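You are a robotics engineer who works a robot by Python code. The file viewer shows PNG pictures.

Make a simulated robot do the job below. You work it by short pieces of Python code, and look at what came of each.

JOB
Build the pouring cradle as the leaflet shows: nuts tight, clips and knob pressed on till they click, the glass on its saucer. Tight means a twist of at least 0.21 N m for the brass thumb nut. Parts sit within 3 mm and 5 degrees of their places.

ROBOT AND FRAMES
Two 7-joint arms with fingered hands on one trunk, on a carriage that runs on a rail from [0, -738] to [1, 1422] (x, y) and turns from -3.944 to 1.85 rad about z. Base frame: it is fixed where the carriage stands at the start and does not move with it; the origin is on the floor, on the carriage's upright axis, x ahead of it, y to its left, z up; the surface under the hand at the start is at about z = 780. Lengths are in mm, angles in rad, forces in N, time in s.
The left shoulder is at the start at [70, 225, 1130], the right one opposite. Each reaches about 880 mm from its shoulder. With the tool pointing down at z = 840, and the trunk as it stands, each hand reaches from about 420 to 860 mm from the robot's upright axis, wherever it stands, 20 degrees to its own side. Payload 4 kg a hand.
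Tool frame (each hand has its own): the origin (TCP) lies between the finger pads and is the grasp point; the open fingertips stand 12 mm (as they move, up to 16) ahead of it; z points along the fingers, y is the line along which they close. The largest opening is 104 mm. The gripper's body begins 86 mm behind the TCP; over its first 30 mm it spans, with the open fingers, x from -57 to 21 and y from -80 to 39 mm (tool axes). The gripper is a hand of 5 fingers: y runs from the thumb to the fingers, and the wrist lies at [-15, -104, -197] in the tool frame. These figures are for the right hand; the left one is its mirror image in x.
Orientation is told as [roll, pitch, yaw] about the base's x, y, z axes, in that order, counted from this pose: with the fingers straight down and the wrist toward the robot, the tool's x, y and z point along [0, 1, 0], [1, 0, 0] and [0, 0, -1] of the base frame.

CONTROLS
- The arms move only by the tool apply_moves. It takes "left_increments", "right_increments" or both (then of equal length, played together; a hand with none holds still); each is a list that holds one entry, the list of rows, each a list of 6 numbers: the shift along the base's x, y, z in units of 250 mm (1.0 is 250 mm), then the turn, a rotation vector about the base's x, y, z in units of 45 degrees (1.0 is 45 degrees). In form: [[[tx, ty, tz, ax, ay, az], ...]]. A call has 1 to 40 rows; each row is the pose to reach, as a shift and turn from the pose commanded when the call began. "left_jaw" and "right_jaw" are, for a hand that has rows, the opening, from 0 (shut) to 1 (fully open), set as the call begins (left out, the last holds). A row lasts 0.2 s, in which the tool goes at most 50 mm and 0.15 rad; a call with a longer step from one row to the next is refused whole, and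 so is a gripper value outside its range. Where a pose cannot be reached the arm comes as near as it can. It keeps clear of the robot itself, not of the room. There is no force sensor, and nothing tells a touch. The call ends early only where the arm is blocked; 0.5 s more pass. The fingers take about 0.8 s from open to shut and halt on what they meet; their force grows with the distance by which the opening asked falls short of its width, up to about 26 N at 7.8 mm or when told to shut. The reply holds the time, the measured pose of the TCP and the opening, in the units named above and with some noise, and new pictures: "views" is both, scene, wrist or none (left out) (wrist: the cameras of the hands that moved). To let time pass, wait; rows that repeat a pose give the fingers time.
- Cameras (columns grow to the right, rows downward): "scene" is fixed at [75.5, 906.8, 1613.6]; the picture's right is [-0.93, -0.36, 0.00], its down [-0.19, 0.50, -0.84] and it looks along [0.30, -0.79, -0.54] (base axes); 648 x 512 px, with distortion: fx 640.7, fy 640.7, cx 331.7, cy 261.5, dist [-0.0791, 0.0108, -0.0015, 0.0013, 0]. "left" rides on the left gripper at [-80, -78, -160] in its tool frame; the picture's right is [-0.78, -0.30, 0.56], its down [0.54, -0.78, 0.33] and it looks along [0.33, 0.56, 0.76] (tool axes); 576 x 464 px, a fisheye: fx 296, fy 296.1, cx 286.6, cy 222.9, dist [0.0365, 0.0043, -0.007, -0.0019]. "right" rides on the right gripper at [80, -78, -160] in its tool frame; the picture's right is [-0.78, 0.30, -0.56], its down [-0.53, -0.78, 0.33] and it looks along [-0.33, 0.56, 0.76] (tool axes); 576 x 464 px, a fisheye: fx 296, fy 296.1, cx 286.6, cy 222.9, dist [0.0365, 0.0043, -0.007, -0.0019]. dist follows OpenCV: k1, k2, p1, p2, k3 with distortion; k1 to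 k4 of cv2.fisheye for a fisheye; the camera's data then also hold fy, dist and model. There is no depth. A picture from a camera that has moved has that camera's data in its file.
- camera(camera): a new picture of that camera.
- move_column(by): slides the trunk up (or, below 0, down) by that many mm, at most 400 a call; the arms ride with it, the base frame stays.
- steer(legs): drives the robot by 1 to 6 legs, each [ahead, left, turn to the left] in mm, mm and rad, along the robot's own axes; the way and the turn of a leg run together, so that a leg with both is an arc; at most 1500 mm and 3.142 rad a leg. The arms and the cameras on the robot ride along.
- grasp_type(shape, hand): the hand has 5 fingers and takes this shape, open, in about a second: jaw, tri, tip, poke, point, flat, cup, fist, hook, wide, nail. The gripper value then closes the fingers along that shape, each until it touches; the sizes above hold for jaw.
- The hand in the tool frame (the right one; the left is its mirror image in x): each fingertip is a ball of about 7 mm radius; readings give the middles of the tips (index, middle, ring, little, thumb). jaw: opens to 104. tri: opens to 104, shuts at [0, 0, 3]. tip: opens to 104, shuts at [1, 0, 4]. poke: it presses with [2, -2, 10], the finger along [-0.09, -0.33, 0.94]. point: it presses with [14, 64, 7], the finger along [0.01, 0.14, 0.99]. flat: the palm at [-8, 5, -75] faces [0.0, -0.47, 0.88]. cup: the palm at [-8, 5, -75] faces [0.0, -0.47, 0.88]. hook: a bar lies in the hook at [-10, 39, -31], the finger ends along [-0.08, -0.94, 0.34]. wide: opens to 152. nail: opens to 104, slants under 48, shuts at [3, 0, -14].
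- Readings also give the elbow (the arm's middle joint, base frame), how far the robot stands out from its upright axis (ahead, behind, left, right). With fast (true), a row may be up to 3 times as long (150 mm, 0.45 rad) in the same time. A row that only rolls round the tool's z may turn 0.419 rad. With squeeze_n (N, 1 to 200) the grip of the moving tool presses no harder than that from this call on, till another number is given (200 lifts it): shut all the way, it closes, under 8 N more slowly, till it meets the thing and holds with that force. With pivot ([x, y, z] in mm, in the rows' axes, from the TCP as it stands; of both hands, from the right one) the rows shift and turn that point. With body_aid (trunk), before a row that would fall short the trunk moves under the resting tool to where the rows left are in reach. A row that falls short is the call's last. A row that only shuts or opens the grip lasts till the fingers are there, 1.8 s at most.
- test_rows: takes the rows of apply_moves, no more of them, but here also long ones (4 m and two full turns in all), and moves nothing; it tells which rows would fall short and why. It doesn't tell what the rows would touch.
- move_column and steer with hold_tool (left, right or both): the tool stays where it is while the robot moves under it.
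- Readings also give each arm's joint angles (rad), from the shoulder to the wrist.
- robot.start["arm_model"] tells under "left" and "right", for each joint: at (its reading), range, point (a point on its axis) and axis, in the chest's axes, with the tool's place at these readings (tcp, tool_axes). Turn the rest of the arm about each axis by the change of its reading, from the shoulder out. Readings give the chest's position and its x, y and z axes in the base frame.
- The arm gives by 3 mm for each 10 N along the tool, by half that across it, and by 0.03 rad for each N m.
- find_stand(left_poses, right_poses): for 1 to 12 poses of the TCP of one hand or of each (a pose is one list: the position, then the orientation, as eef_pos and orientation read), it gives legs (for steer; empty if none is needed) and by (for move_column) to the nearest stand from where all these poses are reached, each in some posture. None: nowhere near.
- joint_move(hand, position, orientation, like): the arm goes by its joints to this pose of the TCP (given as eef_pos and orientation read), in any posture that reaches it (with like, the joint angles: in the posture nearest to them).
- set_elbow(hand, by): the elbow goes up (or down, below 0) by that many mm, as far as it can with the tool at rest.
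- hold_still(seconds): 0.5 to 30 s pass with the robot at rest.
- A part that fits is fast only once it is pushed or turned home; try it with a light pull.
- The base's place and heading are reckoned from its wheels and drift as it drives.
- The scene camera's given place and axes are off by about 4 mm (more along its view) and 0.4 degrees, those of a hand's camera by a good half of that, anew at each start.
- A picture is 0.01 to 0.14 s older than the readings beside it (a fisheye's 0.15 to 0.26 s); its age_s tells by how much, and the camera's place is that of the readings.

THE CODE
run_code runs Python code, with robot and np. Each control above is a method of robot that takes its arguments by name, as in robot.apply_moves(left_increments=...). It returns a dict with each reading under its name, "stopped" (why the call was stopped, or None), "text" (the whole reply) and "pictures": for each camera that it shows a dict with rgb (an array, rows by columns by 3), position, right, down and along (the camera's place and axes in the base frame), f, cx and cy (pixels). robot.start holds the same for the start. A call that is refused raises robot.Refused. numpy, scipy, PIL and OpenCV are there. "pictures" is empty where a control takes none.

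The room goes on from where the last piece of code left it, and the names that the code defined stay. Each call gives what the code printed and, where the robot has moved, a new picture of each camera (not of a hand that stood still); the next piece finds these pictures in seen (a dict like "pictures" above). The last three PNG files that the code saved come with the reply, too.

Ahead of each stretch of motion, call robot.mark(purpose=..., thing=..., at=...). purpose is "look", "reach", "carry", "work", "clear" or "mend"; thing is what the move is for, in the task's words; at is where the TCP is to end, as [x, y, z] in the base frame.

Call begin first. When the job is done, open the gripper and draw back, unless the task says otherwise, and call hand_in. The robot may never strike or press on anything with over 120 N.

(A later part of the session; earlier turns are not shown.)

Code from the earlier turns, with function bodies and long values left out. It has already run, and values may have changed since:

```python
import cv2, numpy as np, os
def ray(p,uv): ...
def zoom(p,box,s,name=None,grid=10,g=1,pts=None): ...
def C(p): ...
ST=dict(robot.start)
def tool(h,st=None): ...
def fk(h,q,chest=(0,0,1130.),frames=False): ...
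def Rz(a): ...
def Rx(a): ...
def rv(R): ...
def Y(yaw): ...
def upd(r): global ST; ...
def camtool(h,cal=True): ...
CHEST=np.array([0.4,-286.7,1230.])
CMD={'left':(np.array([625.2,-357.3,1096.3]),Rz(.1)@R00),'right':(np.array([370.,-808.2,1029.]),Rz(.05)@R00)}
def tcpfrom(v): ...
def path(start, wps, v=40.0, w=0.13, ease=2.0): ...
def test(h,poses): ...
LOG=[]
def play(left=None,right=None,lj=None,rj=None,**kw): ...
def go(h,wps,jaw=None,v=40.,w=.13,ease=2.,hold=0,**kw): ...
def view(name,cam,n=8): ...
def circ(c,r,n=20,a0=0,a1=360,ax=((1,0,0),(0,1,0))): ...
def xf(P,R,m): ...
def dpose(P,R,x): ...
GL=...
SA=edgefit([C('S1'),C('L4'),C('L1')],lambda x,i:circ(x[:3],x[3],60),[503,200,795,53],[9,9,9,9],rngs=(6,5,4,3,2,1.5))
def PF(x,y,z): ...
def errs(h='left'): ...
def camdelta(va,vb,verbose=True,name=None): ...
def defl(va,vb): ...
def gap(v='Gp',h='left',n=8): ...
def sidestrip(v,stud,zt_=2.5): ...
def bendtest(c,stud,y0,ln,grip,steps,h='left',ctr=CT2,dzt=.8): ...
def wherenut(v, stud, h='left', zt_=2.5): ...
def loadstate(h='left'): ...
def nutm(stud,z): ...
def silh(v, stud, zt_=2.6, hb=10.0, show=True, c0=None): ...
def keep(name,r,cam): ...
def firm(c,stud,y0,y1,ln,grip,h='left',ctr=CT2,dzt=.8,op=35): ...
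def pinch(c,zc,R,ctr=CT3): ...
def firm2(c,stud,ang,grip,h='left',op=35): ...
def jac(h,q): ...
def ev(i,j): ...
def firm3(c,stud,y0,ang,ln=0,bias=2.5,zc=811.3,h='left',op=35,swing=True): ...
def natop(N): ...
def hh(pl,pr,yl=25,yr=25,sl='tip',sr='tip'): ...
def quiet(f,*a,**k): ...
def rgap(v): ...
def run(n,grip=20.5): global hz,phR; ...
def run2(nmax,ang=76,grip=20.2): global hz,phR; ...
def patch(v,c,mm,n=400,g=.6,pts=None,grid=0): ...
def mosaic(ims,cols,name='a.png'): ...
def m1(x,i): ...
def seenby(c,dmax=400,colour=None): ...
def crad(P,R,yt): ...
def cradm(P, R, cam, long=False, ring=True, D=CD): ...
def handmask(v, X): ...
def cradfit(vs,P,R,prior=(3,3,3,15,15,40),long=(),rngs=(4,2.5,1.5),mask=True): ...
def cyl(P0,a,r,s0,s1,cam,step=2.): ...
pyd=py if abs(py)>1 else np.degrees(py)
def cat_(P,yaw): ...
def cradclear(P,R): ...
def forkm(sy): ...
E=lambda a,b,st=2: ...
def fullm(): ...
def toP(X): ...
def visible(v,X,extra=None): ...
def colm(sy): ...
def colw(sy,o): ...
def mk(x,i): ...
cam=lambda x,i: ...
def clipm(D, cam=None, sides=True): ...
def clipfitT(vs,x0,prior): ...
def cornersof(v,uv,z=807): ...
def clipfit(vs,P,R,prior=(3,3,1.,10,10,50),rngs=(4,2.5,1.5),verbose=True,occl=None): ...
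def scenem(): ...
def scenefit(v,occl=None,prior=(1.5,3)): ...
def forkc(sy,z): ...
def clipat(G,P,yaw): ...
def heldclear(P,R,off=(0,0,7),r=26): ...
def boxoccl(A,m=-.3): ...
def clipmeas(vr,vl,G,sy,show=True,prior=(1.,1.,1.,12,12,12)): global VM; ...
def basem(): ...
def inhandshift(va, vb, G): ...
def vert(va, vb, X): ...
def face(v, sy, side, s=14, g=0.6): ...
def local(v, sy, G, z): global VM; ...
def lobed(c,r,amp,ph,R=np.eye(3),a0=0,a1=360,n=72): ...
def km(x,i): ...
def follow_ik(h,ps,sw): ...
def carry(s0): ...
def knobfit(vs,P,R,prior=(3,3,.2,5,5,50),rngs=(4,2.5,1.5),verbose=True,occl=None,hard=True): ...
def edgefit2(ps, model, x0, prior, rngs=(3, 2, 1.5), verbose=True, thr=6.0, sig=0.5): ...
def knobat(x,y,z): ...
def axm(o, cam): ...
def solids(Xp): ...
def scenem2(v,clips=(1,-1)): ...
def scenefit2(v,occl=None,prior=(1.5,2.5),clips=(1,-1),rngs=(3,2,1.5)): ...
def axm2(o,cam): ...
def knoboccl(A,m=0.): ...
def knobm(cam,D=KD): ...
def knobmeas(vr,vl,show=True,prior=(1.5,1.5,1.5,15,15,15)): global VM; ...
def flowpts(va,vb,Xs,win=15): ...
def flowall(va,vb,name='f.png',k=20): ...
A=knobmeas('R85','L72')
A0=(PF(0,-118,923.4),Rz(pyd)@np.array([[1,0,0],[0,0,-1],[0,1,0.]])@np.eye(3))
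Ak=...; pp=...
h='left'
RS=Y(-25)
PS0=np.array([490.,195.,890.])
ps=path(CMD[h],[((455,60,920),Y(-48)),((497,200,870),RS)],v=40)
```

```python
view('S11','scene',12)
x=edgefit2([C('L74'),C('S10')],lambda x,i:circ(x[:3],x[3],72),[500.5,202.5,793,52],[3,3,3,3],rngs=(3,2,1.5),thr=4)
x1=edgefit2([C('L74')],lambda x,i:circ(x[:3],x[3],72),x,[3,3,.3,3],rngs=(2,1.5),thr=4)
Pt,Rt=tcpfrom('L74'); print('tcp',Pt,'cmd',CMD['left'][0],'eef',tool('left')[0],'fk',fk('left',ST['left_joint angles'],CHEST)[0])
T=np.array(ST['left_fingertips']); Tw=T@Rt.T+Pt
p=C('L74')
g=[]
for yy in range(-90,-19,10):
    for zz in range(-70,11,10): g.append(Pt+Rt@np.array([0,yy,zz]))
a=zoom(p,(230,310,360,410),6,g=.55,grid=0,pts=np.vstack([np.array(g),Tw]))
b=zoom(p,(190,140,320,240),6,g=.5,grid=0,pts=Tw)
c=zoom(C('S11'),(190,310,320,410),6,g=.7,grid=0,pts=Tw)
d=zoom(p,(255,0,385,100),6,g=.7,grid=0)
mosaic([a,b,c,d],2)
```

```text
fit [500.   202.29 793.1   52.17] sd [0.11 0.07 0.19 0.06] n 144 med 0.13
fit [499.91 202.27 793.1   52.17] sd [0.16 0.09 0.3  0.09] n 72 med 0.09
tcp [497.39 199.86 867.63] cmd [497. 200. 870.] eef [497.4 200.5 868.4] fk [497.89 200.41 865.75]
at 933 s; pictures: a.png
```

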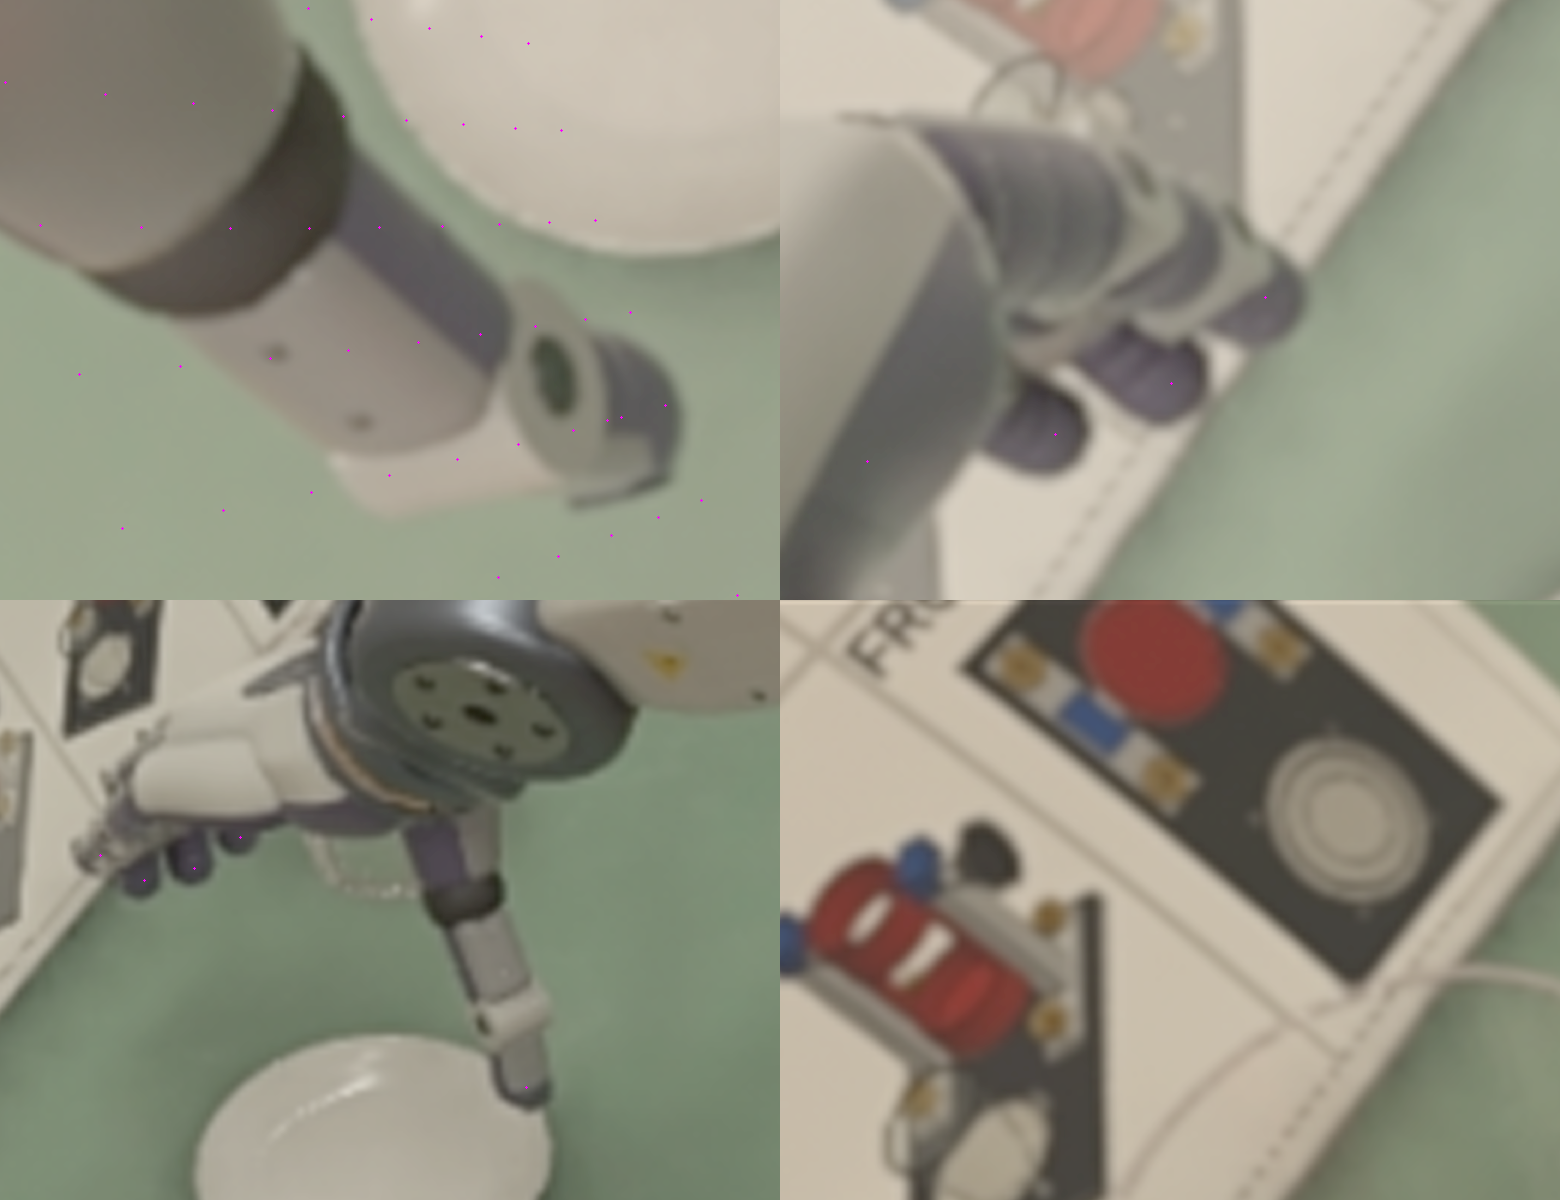

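```python
SA=np.array([500.0,202.3,793.1,52.17])
CW=np.array([1.2,-.6,0])
PG=np.array([SA[0],SA[1],793.2])-RS@CW-np.array([.4,0,-2.2])
go(h,[(PG+(0,0,25),RS,25),(PG,RS,14)],ease=2,hold=1)
view('L75','left')
x1=edgefit2([C('L75')],lambda x,i:circ(x[:3],SA[3],72),SA[:3],[3,3,3],rngs=(3,2,1.5),thr=4)
Pt,Rt=tcpfrom('L75'); print('tcp',Pt,'cmd',CMD['left'][0],'eef',tool('left')[0],'fk',fk('left',ST['left_joint angles'],CHEST)[0])
print('saucer in tool',Rt.T@(x1-Pt),'tilt mrad',1e3*rv(Rt@RS.T), ST['left_fingertips'])
mosaic([patch('L75',SA[:3],85,800,g=.6,pts=circ(x1,SA[3],40)[0])],1)
```

```text
fit [499.77 202.95 793.2 ] sd [0.15 0.09 0.27] n 49 med 0.14
tcp [499.24 201.43 793.34] cmd [499.64 200.96 795.4 ] eef [498.8 201.1 794. ] fk [500.17 201.55 791.25]
saucer in tool [ 1.6  -0.17  0.15] tilt mrad [ 2.87 -1.88 -3.67] [[-6.1, 68.3, -2.4], [11.3, 67.6, -1.0], [27.8, 68.9, -5.4], [42.7, 65.6, -25.8], [0.0, -69.9, -2.9]]
at 935 s; pictures: scene, left, a.png
```

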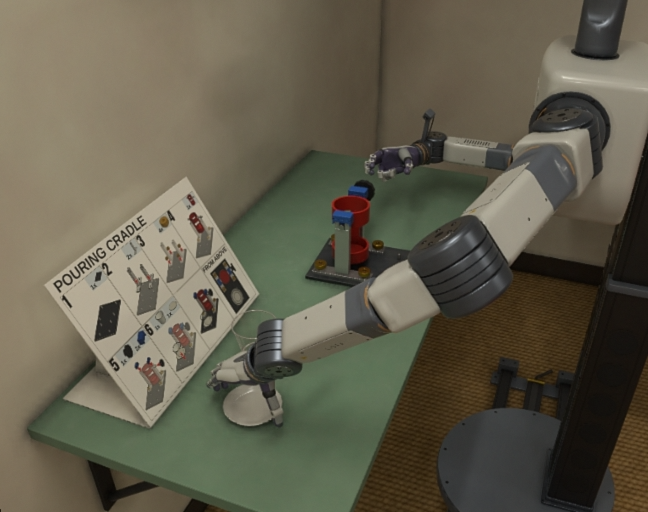

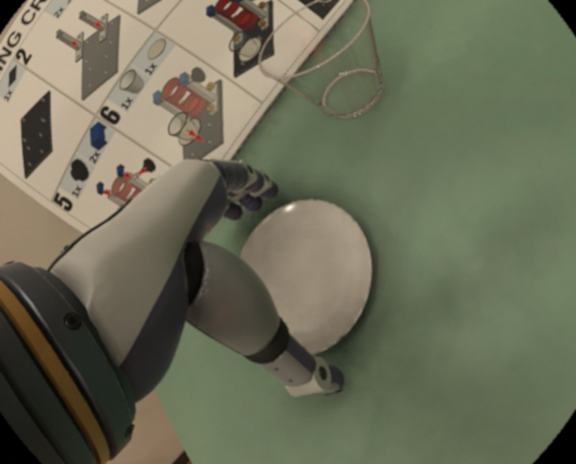

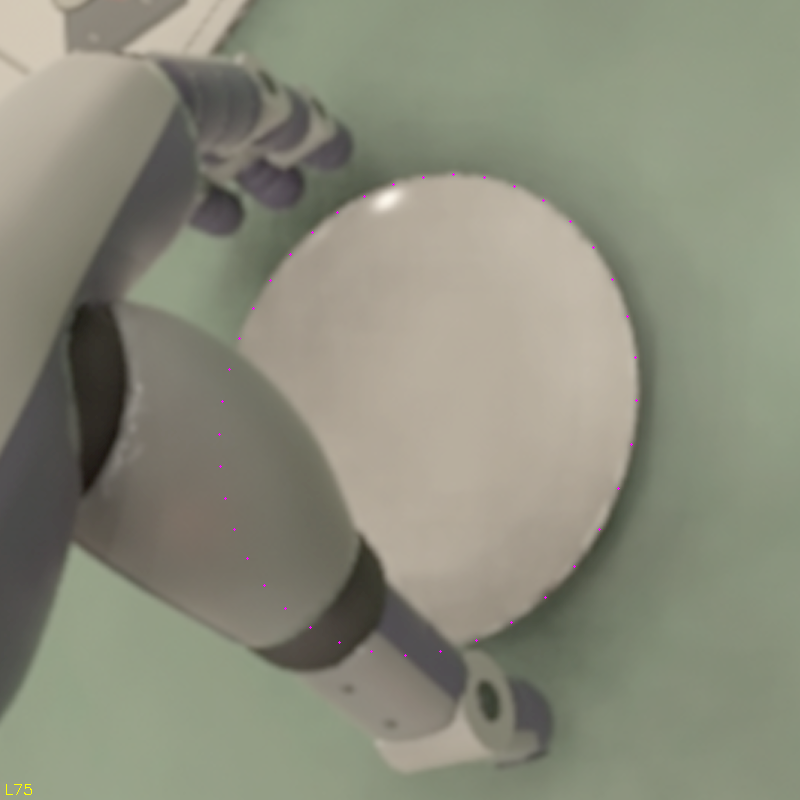

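```python
play(left=[CMD[h]],lj=.648)
print(ST['left_fingertips'],ST['left_width'],errs('left'))
view('L76','left')
x1=edgefit2([C('L76')],lambda x,i:circ(x[:3],SA[3],72),SA[:3],[3,3,3],rngs=(3,2,1.5),thr=4)
Pt,Rt=tcpfrom('L76'); print('tcp',Pt,'saucer in tool',Rt.T@(x1-Pt))
view('S12','scene',8)
mosaic([patch('L76',SA[:3],85,800,g=.6,pts=circ(x1,SA[3],40)[0]),patch('S12',SA[:3],85,800,g=.7)],2)
```

```text
[[-6.2, 56.3, 4.0], [11.0, 55.3, 4.1], [27.6, 50.4, -0.5], [42.8, 49.5, -14.6], [-0.5, -57.6, 1.6]] 97.0 (array([-0.11, -0.08, -2.75]), np.float64(-3.665681805525528), np.float64(-3.420816549970001))
fit [499.63 202.47 793.8 ] sd [0.16 0.09 0.28] n 50 med 0.16
tcp [499.7  200.54 793.51] saucer in tool [ 1.72 -0.88 -0.28]
at 937 s; pictures: scene, left, a.png
```

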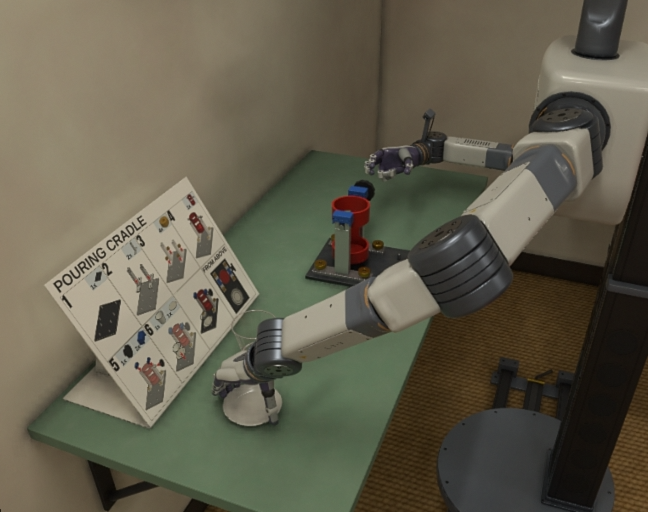

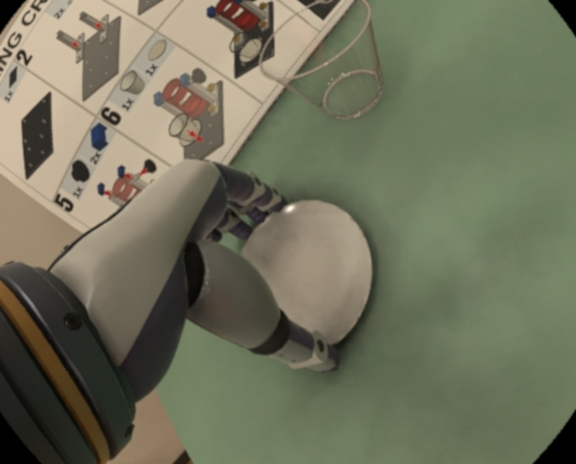

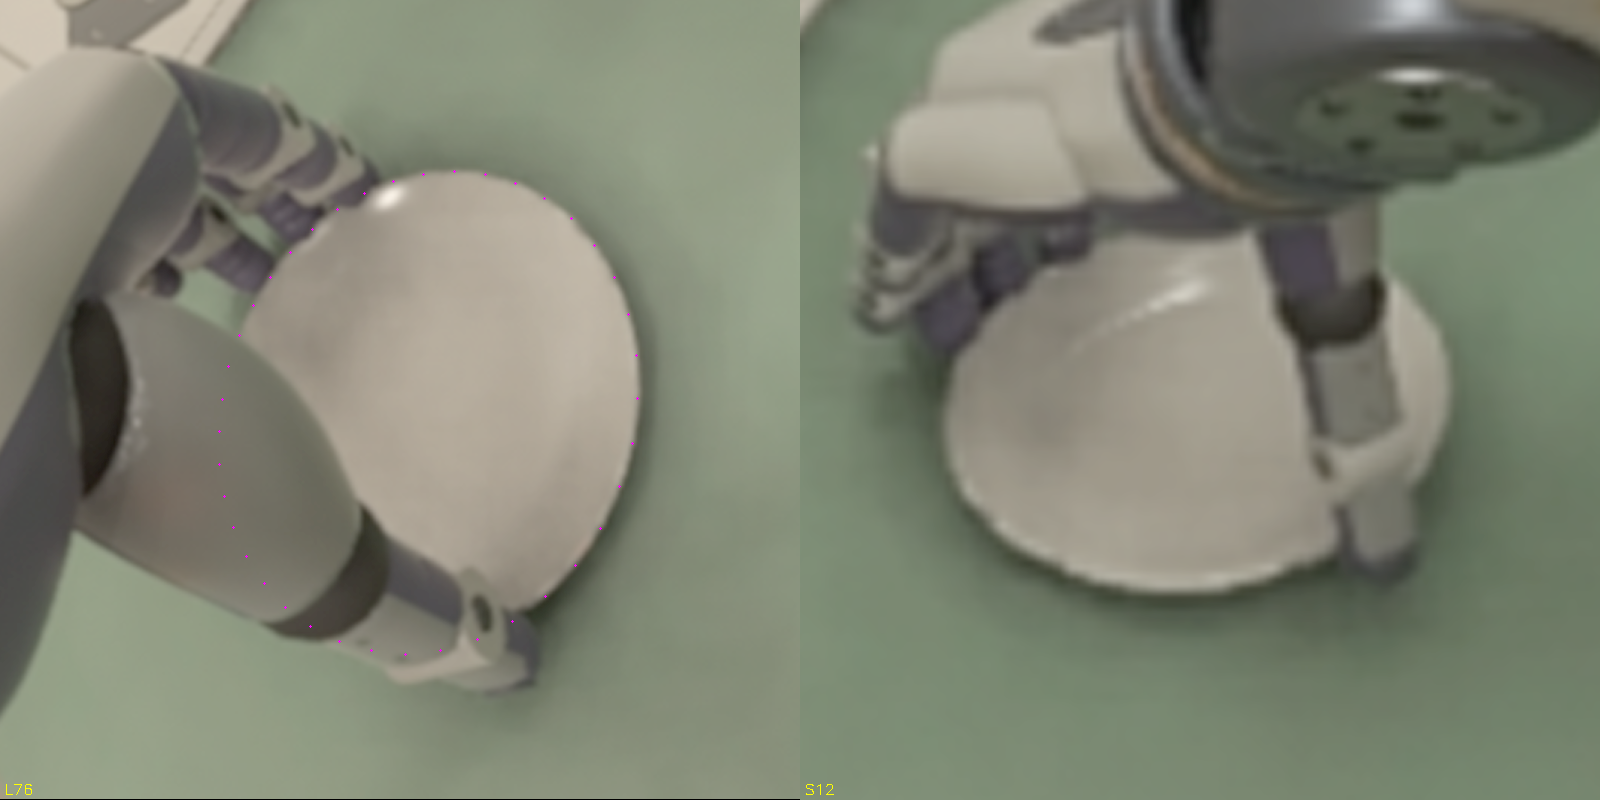

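```python
robot.mark(purpose='carry',thing='saucer',at=[346.5,-305.2,805.])
go(h,[(PG+(0,0,6),RS,5),(PG+(0,0,24),RS,10)],ease=1.5,hold=1)
view('L77','left')
def saucfit(vs,P,R,prior=(3,3,3,40,40,1),rngs=(3,2,1.5),keep=None):
    m=circ((0,0,0),SA[3],90)
    def mm(x,i):
        X,T=xf(*dpose(P,R,x),m)
        if keep is not None: k=keep[i]; return X[k],T[k]
        return X,T
    x=edgefit2([C(v) for v in vs],mm,[0]*6,prior,rngs=rngs,thr=4); return dpose(P,R,x)
Pt,Rt=tcpfrom('L77'); B=saucfit(['L77'],Pt+Rt@np.array([1.7,-.9,-.3]),np.eye(3))
print('tcp',Pt,'saucer in tool',Rt.T@(B[0]-Pt),'normal',B[1][:,2],ST['left_fingertips'],ST['left_width'])
view('S13','scene',8)
mosaic([patch('L77',B[0],85,800,g=.6,pts=xf(*B,circ((0,0,0),SA[3],40))[0]),patch('S13',B[0],85,800,g=.7,pts=xf(*B,circ((0,0,0),SA[3],40))[0])],2)
```

```text
fit [-0.8  -0.05  2.04 49.46 51.4   0.  ] sd [ 0.24  0.2   0.47 14.99 11.15  1.  ] n 26 med 0.34
tcp [500.08 200.72 817.93] saucer in tool [ 1.32 -1.6  -2.34] normal [ 0.05 -0.05  1.  ] [[-5.7, 54.4, 3.9], [11.5, 56.1, 3.6], [28.2, 56.7, -0.4], [41.8, 52.5, -17.5], [0.5, -56.8, 1.8]] 96.8
at 938 s; pictures: scene, left, a.png
```

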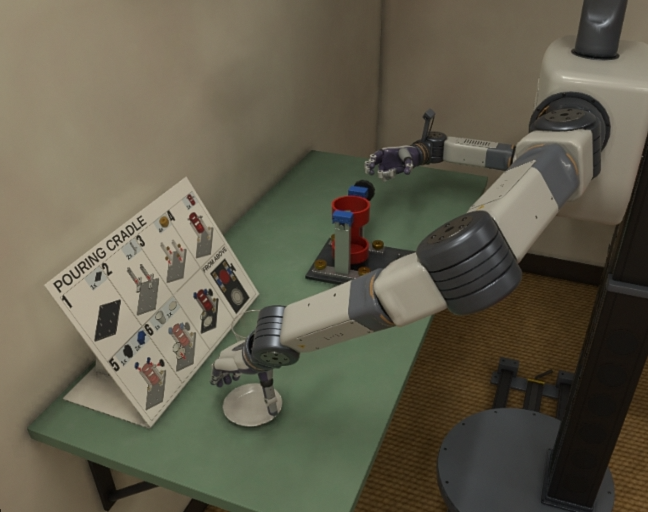

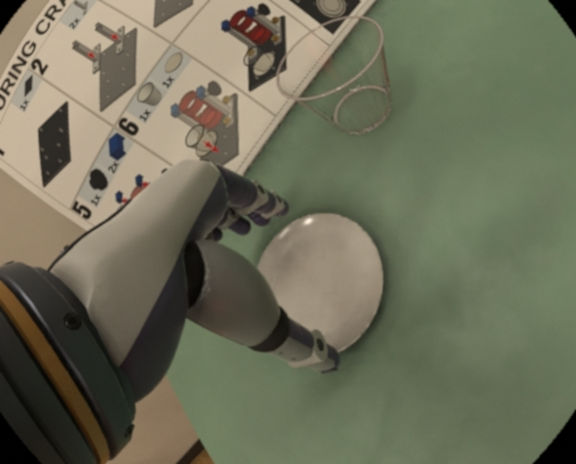

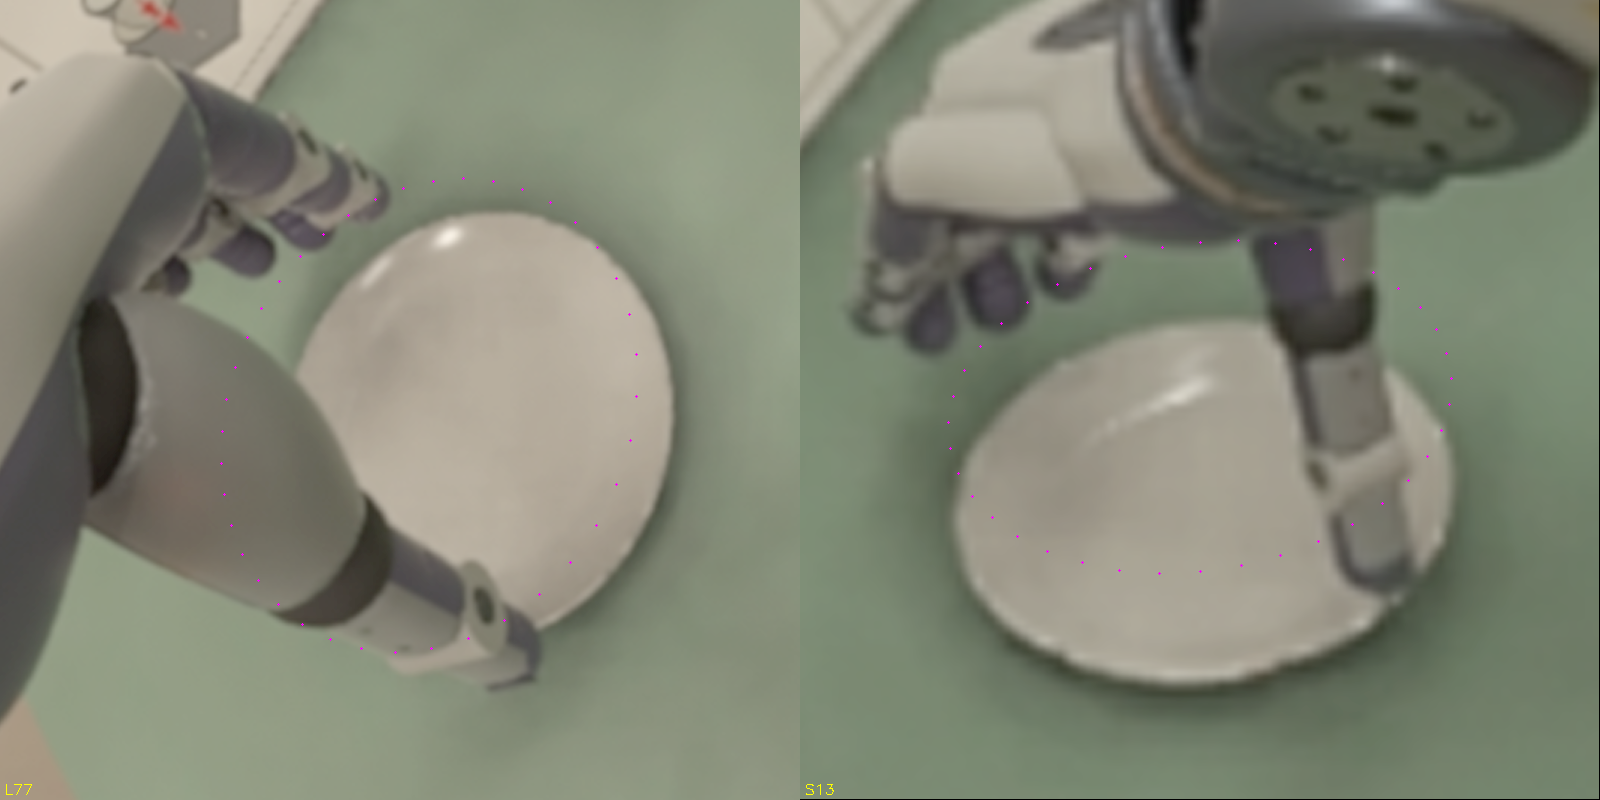

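```python
x2=edgefit2([C('L77')],lambda x,i:circ(x[:3],SA[3],72),SA[:3],[3,3,3],rngs=(3,2,1.5),thr=4)
for v in ('S10','S11','S13'): edgefit2([C(v)],lambda x,i:circ(x[:3],SA[3],72),SA[:3],[3,3,.1],rngs=(3,2,1.5),thr=4)
p=C('L77'); T=np.array(ST['left_fingertips']); Tw=T@Rt.T+Pt
a=zoom(p,(270,310,350,390),10,g=.55,grid=10,pts=Tw)
b=zoom(p,(215,160,295,240),10,g=.45,grid=10,pts=Tw)
mosaic([a,b],2)
```

```text
fit [499.67 203.26 795.65] sd [0.14 0.09 0.29] n 50 med 0.09
fit [500.45 202.27 793.1 ] sd [0.18 0.21 0.1 ] n 72 med 0.09
fit [500.42 202.36 793.1 ] sd [0.19 0.22 0.1 ] n 69 med 0.09
fit [500.01 203.29 793.1 ] sd [0.19 0.22 0.1 ] n 70 med 0.11
at 938 s; pictures: a.png
```

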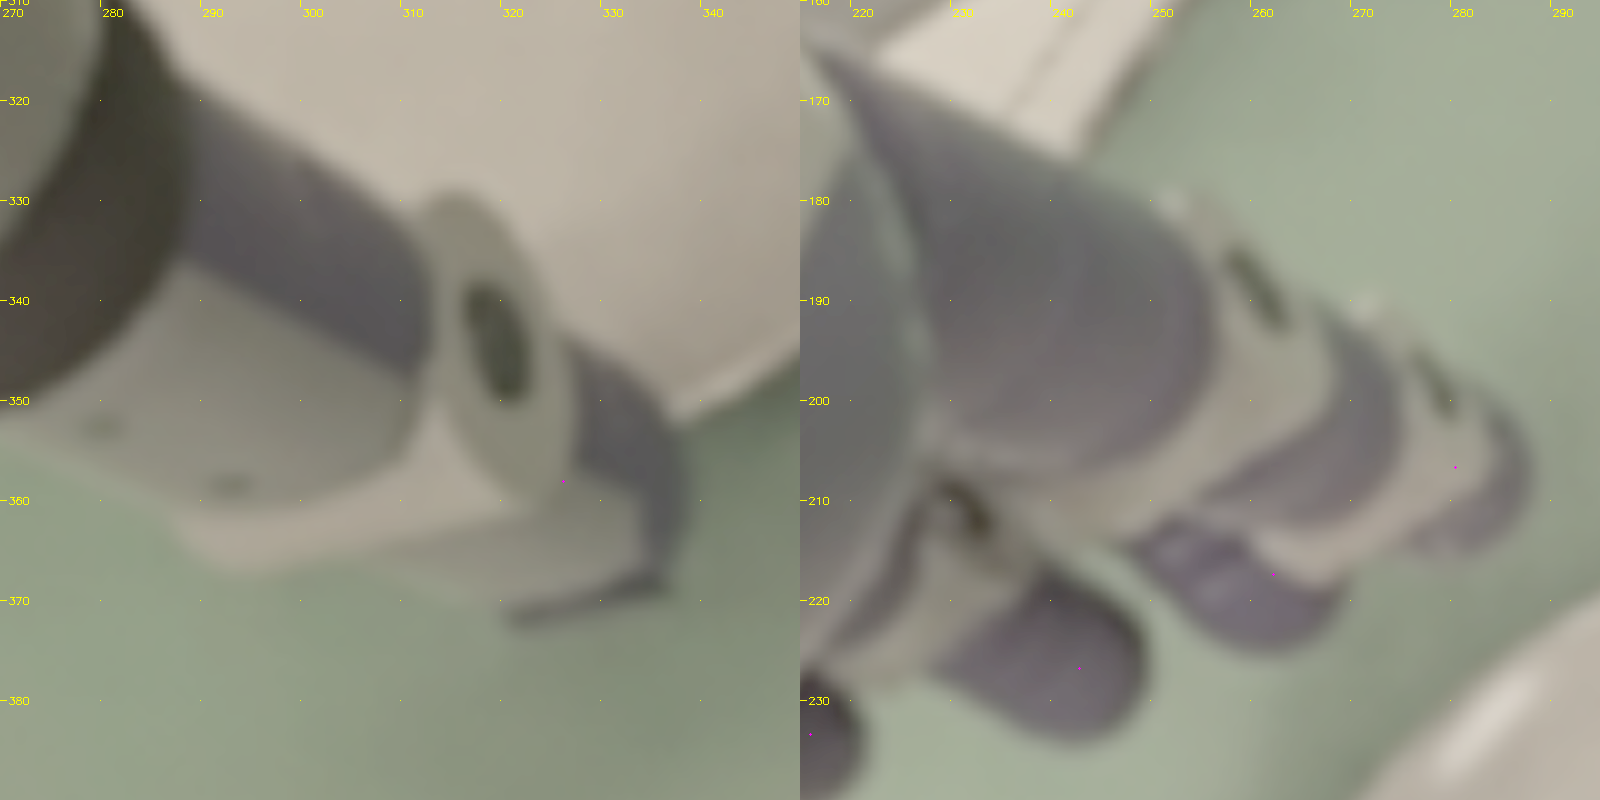

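```python
ct=camtool('left')
def onx(uv,x):
    d=ray(ct,uv); return ct['position']+d*(x-ct['position'][0])/d[0]
for nm,uv,xs in (('thumbIP',(320,344.5),(-8,-10,-12)),('idxDIP',(278.3,198.3),(-13,-14.5,-16)),('idxPIP',(260.8,189),(-15,-17,-19))):
    print(nm,[onx(np.array(uv),x).round(1) for x in xs])
for i,(k,c) in enumerate(LOG):
    if 'left_fingertips' in k and i>len(LOG)-6: print(k['left_width'],k['left_fingertips'])
ws=[(k['right_width'],k['right_fingertips']) for k,c in LOG if 'right_width' in k and k['right_width']>70]
last=None
for w,t in ws:
    if last is None or abs(w-last)>.3: print(w,t[0],t[1],t[4])
    last=w
ws=[(k['left_width'],k['left_fingertips']) for k,c in LOG if 'left_width' in k and k['left_width']>70]
last=None
for w,t in ws:
    if last is None or abs(w-last)>.3: print('L',w,t[0],t[1],t[4])
    last=w
```

```text
thumbIP [array([[ -8. , -10. , -88.3]]), array([[-10. , -12. , -90.3]]), array([[-12. , -14. , -92.3]])]
idxDIP [array([[-13. , -15. , -93.3]]), array([[-14.5, -16.5, -94.8]]), array([[-16. , -18. , -96.3]])]
idxPIP [array([[-15. , -17. , -95.3]]), array([[-17. , -19. , -97.3]]), array([[-19. , -21. , -99.3]])]
37.1 [[0.0, 24.9, 3.7], [8.8, -4.2, -46.9], [24.8, -7.3, -54.9], [35.7, -7.8, -61.9], [0.3, -25.9, 3.2]]
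122.0 [[-6.1, 68.3, -2.4], [11.3, 67.6, -1.0], [27.8, 68.9, -5.4], [42.7, 65.6, -25.8], [0.0, -69.9, -2.9]]
122.0 [[-6.1, 68.3, -2.4], [11.3, 67.6, -1.0], [27.8, 68.9, -5.4], [42.7, 65.6, -25.8], [0.0, -69.9, -2.9]]
97.0 [[-6.2, 56.3, 4.0], [11.0, 55.3, 4.1], [27.6, 50.4, -0.5], [42.8, 49.5, -14.6], [-0.5, -57.6, 1.6]]
96.8 [[-5.7, 54.4, 3.9], [11.5, 56.1, 3.6], [28.2, 56.7, -0.4], [41.8, 52.5, -17.5], [0.5, -56.8, 1.8]]
103.7 [5.3, 57.6, 3.3] [-11.5, 59.3, 4.0] [0.0, -57.7, 1.7]
97.5 [8.3, 57.6, 3.5] [-8.9, 58.5, 4.4] [0.0, -58.6, 1.5]
97.9 [8.4, 55.6, 4.0] [-9.3, 55.5, 3.6] [0.5, -57.7, 1.1]
86.8 [9.3, 46.2, 5.4] [-8.9, 45.6, 3.5] [1.1, -47.0, 4.7]
86.0 [8.5, 44.5, 4.7] [-8.9, 45.6, 3.5] [-0.2, -46.9, 5.0]
87.0 [8.5, 44.5, 4.7] [-8.9, 45.5, 5.0] [-0.2, -46.9, 5.0]
86.3 [8.2, 45.2, 5.2] [-9.4, 46.6, 5.6] [-0.2, -46.9, 5.0]
97.9 [8.4, 55.7, 4.8] [-8.5, 57.6, 4.3] [0.3, -57.9, 2.5]
97.6 [8.0, 55.6, 3.8] [-8.5, 57.6, 4.3] [0.3, -57.9, 2.5]
71.4 [9.4, 42.7, 4.3] [-8.1, 42.3, 4.0] [0.2, -43.3, 2.6]
73.2 [9.4, 42.9, 3.8] [-7.4, 43.2, 4.2] [-0.2, -43.9, 2.7]
L 122.0 [-6.1, 68.3, -2.4] [11.3, 67.6, -1.0] [0.0, -69.9, -2.9]
L 97.0 [-6.2, 56.3, 4.0] [11.0, 55.3, 4.1] [-0.5, -57.6, 1.6]
at 938 s; pictures: none, as the robot has not moved
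```

```python
def onx(uv,x):
    d=ray(ct,uv)[0]; return ct['position']+d*(x-ct['position'][0])/d[0]
for nm,uv,xs in (('thumbIP',(320,344.5),(-8,-10,-12)),('idxDIP',(278.3,198.3),(-13,-14.5,-16)),('idxPIP',(260.8,189),(-15,-17,-19))):
    print(nm,[onx(np.array(uv),x).round(1) for x in xs])
print(robot.start.keys())
print(ST['text'][:1500])
```

```text
thumbIP [array([ -8. , -51.5, -17.2]), array([-10. , -52.3, -21.3]), array([-12. , -53.1, -25.4])]
idxDIP [array([-13. ,  49.1, -11.2]), array([-14.5,  46.1, -14.6]), array([-16. ,  43. , -18.1])]
idxPIP [array([-15. ,  42.1, -35.6]), array([-17. ,  38.2, -39.6]), array([-19. ,  34.2, -43.5])]
dict_keys(['stopped', 'text', 't', 'left_eef_pos', 'left_orientation', 'left_width', 'left_shape', 'left_fingertips', 'left_joint angles', 'left_elbow', 'right_eef_pos', 'right_orientation', 'right_width', 'right_shape', 'right_fingertips', 'right_joint angles', 'right_elbow', 'trunk travel left (down, up)', 'robot x, y, heading', 'stands out', 'chest position', 'chest axes', 'pictures', 'arm_model'])
t: 937.9
left_eef_pos: [498.8, 201.4, 818.5]
left_orientation: [0.004, -0.003, -0.44]
left_width: 96.8
left_shape: wide
left_fingertips: [[-5.7, 54.4, 3.9], [11.5, 56.1, 3.6], [28.2, 56.7, -0.4], [41.8, 52.5, -17.5], [0.5, -56.8, 1.8]]
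left_joint angles: [1.36, 1.363, -2.002, 1.471, 2.162, -0.363, -0.81]
left_elbow: [154.1, 268.5, 1204.8]
right_eef_pos: [469.1, -508.7, 940.0]
right_orientation: [1.568, 0.003, 0.201]
right_width: 73.2
right_shape: tri
right_fingertips: [[9.4, 42.9, 3.8], [-7.4, 43.2, 4.2], [-25.2, -7.5, -56.0], [-36.0, -7.9, -62.1], [-0.2, -43.9, 2.7]]
right_joint angles: [-0.016, 0.585, 0.028, 1.545, 2.161, -1.161, -0.021]
right_elbow: [85.3, -702.6, 950.1]
left joints allow a turn about the tool's z of: [2.443, 0.0]
trunk travel left (down, up): [-725.0, 215.0]
robot x, y, heading: [2.2, -284.6, 0.003]
stands out: [577.0, 228.0, 1930.0, 671.0]
chest position: [-0.7, -287.5, 1233.3]
chest axes: [[1.0, 0.0015, 0.0001], [-0.0015, 1.0, 0.0], [-0.0001, 0.0, 1.0]]
at 938 s; pictures: none, as the robot has not moved
```

```python
SA[:2]=(499.7,203.1)
RS2=RS@Rx(-.8)
PG2=PG+np.array([-.2,.5,-2.2])
robot.mark(purpose='mend',thing='saucer',at=list(PG2))
ps=path(CMD[h],[(PG2+(0,0,17),RS2,5),(PG2,RS2,9)],ease=1.5)
play(left=ps+[ps[-1]],lj=.755)
view('L78','left')
x1=edgefit2([C('L78')],lambda x,i:circ(x[:3],SA[3],72),SA[:3],[3,3,3],rngs=(3,2,1.5),thr=4)
Pt,Rt=tcpfrom('L78'); print('tcp',Pt,'cmd',CMD['left'][0],'eef',tool('left')[0],'fk',fk('left',ST['left_joint angles'],CHEST)[0])
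print('saucer in tool',Rt.T@(x1-Pt),'tilt mrad',1e3*rv(Rt@RS.T), ST['left_fingertips'],ST['left_width'])
```

```text
fit [499.61 202.58 791.71] sd [0.17 0.09 0.3 ] n 48 med 0.15
tcp [499.75 201.23 791.32] cmd [499.44 201.46 793.2 ] eef [499.5 200.9 792.1] fk [500.81 201.51 788.92]
saucer in tool [ 1.16 -0.7  -0.39] tilt mrad [ -1.42 -12.53  -3.62] [[-6.3, 63.3, 0.7], [10.8, 64.6, 0.6], [27.1, 64.7, -3.3], [43.6, 61.7, -22.4], [-0.7, -65.3, -2.3]] 113.0
at 940 s; pictures: scene, left
```

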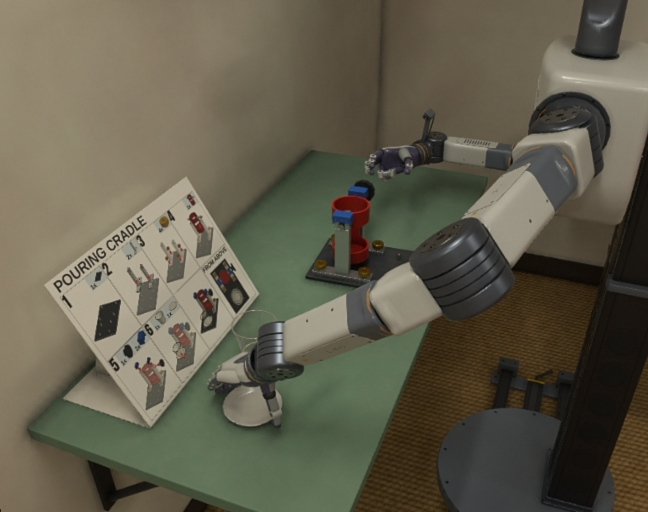

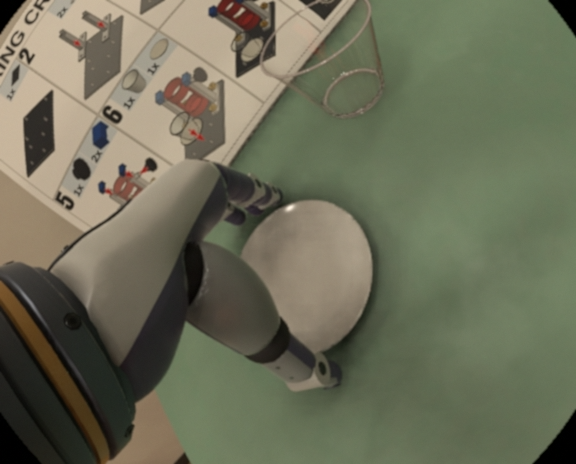

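```python
for a,b in (('L75','L76'),('L75','L77'),('L75','L78'),('L74','L75')):
    print(a,b,tcpfrom(b)[0]-tcpfrom(a)[0]); camdelta(a,b)
def saucfit1(v,c,ang=None):
    p=C(v); X,T=circ(c,SA[3],120); Pt,Rt=tcpfrom(v); q=(X-Pt)@Rt; a=np.degrees(np.arctan2(q[:,1],q[:,0]))%360
    k=(a>112)&(a<255)|((a>28)&(a<52))
    x=edgefit2([p],lambda x,i:tuple(m[k] for m in circ(x[:3],SA[3],120)),c,[3,3,3],rngs=(3,2,1.5),thr=4); print(v,'in tool',Rt.T@(x-Pt)); return x,X[k]
ims=[]
for v in ('L75','L76','L77','L78'):
    x,X=saucfit1(v,SA[:3]); ims.append(patch(v,SA[:3],70,700,g=.6,pts=X))
mosaic(ims,2)
```

```text
L75 L76 [ 0.46 -0.9   0.18]
hand moved [ 0.46 -0.08  0.55] turned mrad [ 0.85 -3.5  -1.38] sd [0.21 0.08 0.07] n 120 med 0.05
L75 L77 [ 0.84 -0.72 24.59]
hand moved [-8.58  3.56 16.24] turned mrad [ -3.82 -63.86  -3.87] sd [0.92 0.29 0.18] n 119 med 1.27
L75 L78 [ 0.51 -0.2  -2.01]
hand moved [-2.4   0.63  1.2 ] turned mrad [-2.8  -5.4   5.47] sd [0.33 0.12 0.1 ] n 120 med 0.14
L74 L75 [  1.86   1.57 -74.29]
hand moved [  2.42   9.82 -28.78] turned mrad [ 27.86 -61.   -47.4 ] sd [1.93 0.46 0.57] n 113 med 25.30
fit [499.7  202.97 793.23] sd [0.21 0.08 0.42] n 50 med 0.12
L75 in tool [ 1.58 -0.23  0.12]
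fit [499.81 202.4  793.45] sd [0.21 0.08 0.42] n 49 med 0.12
L76 in tool [ 1.73 -0.69  0.07]
fit [499.75 203.24 795.46] sd [0.2  0.08 0.43] n 52 med 0.11
L77 in tool [ 2.05 -1.44 22.48]
fit [499.58 202.63 791.53] sd [0.21 0.08 0.4 ] n 50 med 0.09
L78 in tool [ 1.19 -0.75 -0.21]
at 940 s; pictures: a.png
```

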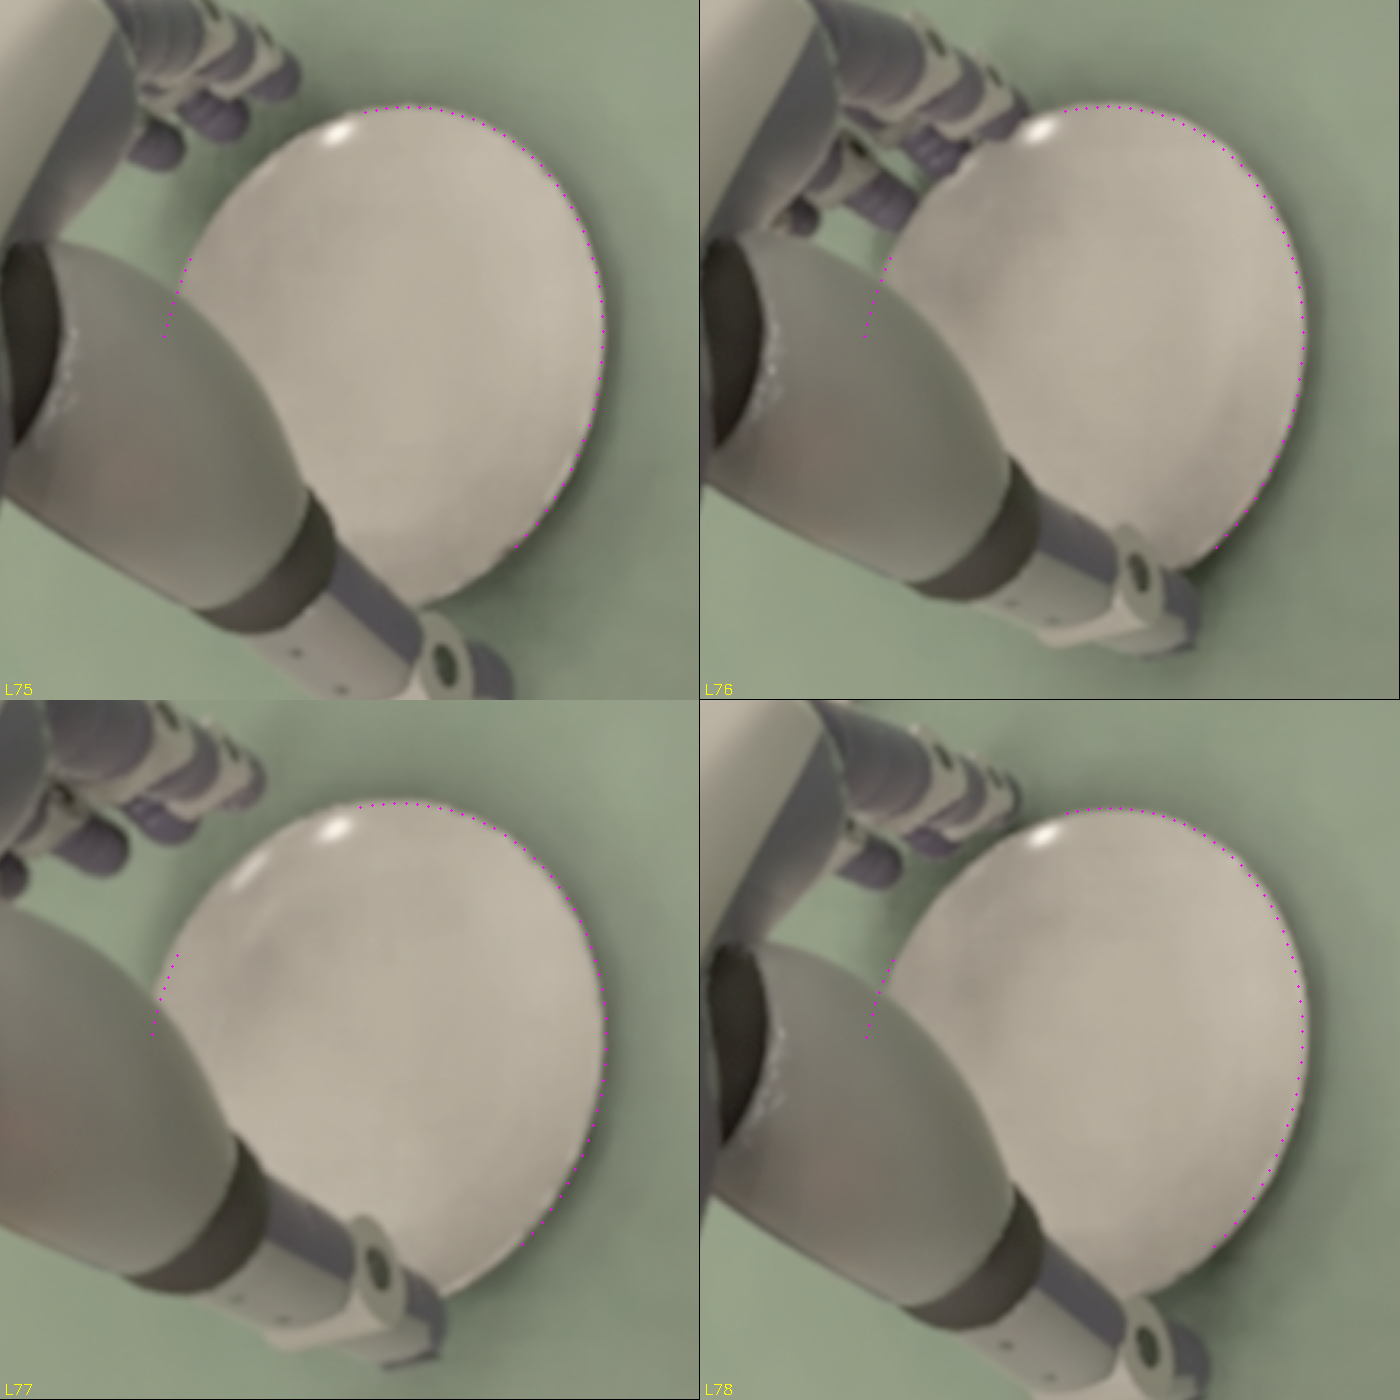

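```python
PG2=PG2+(0,0,-.8)
play(left=[(PG2,RS2)],lj=.612)
print(ST['left_fingertips'],ST['left_width'],errs('left'))
view('L79','left')
x,X=saucfit1('L79',SA[:3]); Pt,Rt=tcpfrom('L79'); print(Pt,1e3*rv(Rt@RS.T))
mosaic([patch('L79',SA[:3],70,800,g=.6,pts=X)],1)
```

```text
[[-6.0, 55.9, 4.1], [11.3, 55.4, 4.0], [28.1, 50.5, 0.1], [42.1, 50.6, -15.7], [-0.7, -56.4, 3.3]] 97.0 (array([ 0.24,  0.88, -0.68]), np.float64(-1.6102747221893534), np.float64(-4.909895928733675))
fit [497.81 204.51 793.91] sd [0.2  0.08 0.42] n 49 med 0.08
L79 in tool [ 1.44 -2.59 -1.28]
[499.55 202.1  792.65] [  0.48 -10.48  -3.  ]
at 940 s; pictures: scene, left, a.png
```

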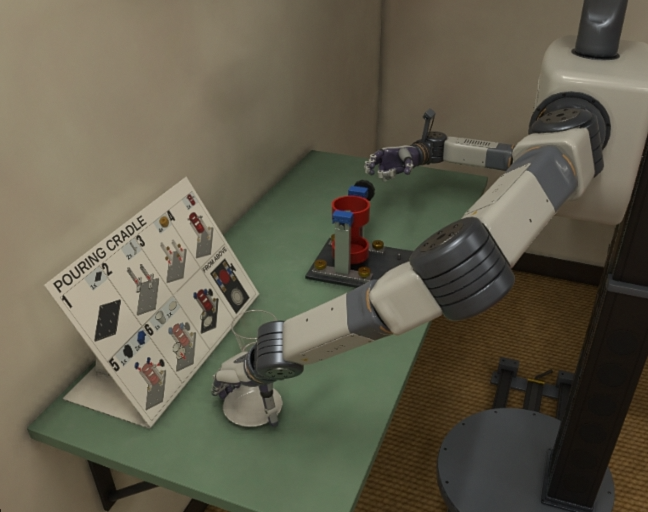

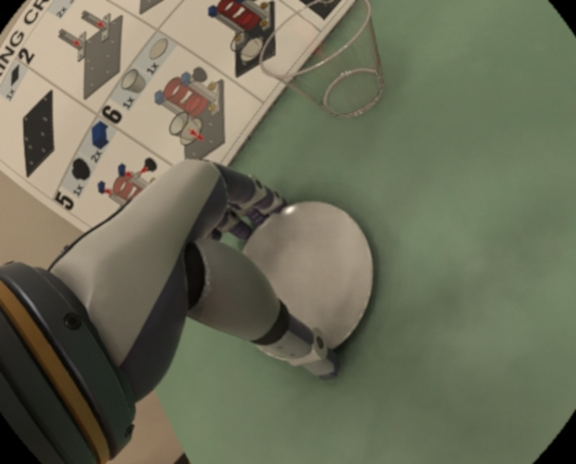

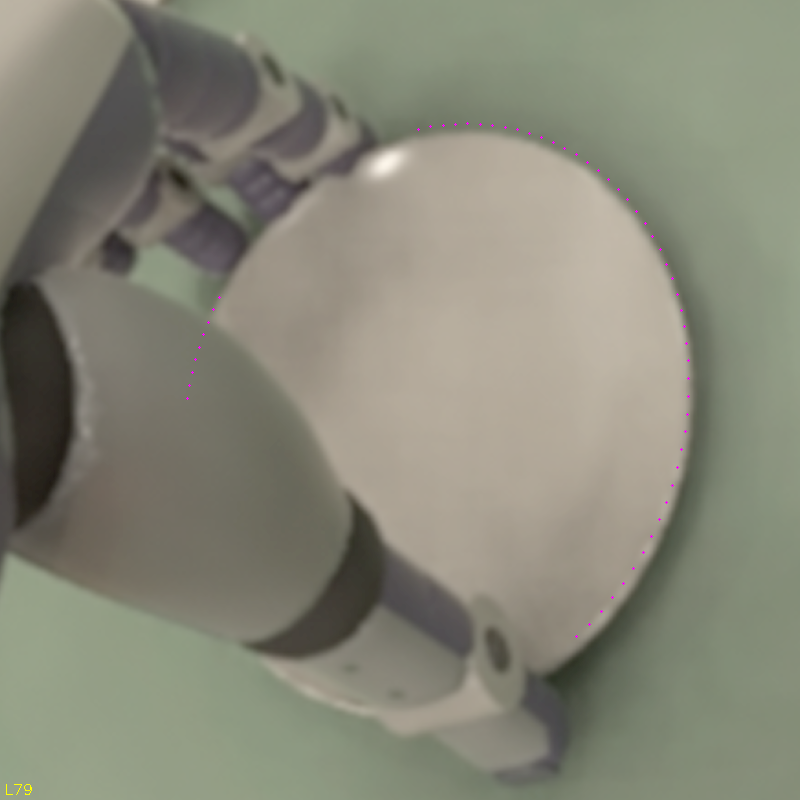

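```python
def saucfit2(v,c,extra=(),prior=(3,3,3,40,40,1),rngs=(3,2,1.5)):
    Pt,Rt=tcpfrom(v); X,T=circ((0,0,0),SA[3],120); q=X@Rt; a=np.degrees(np.arctan2(q[:,1],q[:,0]))%360
    k=(a>112)&(a<255)|((a>36)&(a<56)); ks=[k]+[np.ones(120,bool)]*len(extra)
    x=edgefit2([C(w) for w in (v,)+tuple(extra)],lambda x,i:xf(*dpose(c,np.eye(3),x),(X[ks[i]],T[ks[i]])),[0]*6,prior,rngs=rngs,thr=4); B=dpose(c,np.eye(3),x)
    print(v,'centre',B[0].round(2),'in tool',(Rt.T@(B[0]-Pt)).round(2),'normal mrad',(1e3*B[1][:2,2]).round(0)); return B
robot.mark(purpose='carry',thing='saucer',at=[346.5,-305.2,805.])
go(h,[(PG2+(0,0,10),RS2,4)],ease=1.5,hold=1)
print(ST['left_fingertips'],ST['left_width'],errs('left'))
view('L80','left'); view('S14','scene',8)
Pt,Rt=tcpfrom('L80'); B=saucfit2('L80',Pt+Rt@np.array([1.4,-2.6,-1.3]),rngs=(5,3,2,1.5))
mosaic([patch('L80',B[0],80,800,g=.6,pts=xf(*B,circ((0,0,0),SA[3],40))[0]),patch('S14',B[0],80,800,g=.7,pts=xf(*B,circ((0,0,0),SA[3],40))[0])],2)
```

```text
[[-6.5, 52.1, 4.3], [11.1, 53.8, 3.5], [27.7, 53.9, 0.4], [42.5, 53.1, -17.2], [-0.7, -54.7, 3.1]] 96.1 (array([-0.48,  0.54, -2.75]), np.float64(-1.617759568333001), np.float64(-1.2509520363961455))
fit [ -1.6    1.31   0.34  -9.44 -10.18  -0.  ] sd [ 1.    0.49  2.16 37.89 24.9   1.  ] n 8 med 0.32
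L80 centre [495.25 205.12 801.93] in tool [ 1.91 -4.59 -1.67] normal mrad [-10.   9.]
at 942 s; pictures: scene, left, a.png
```

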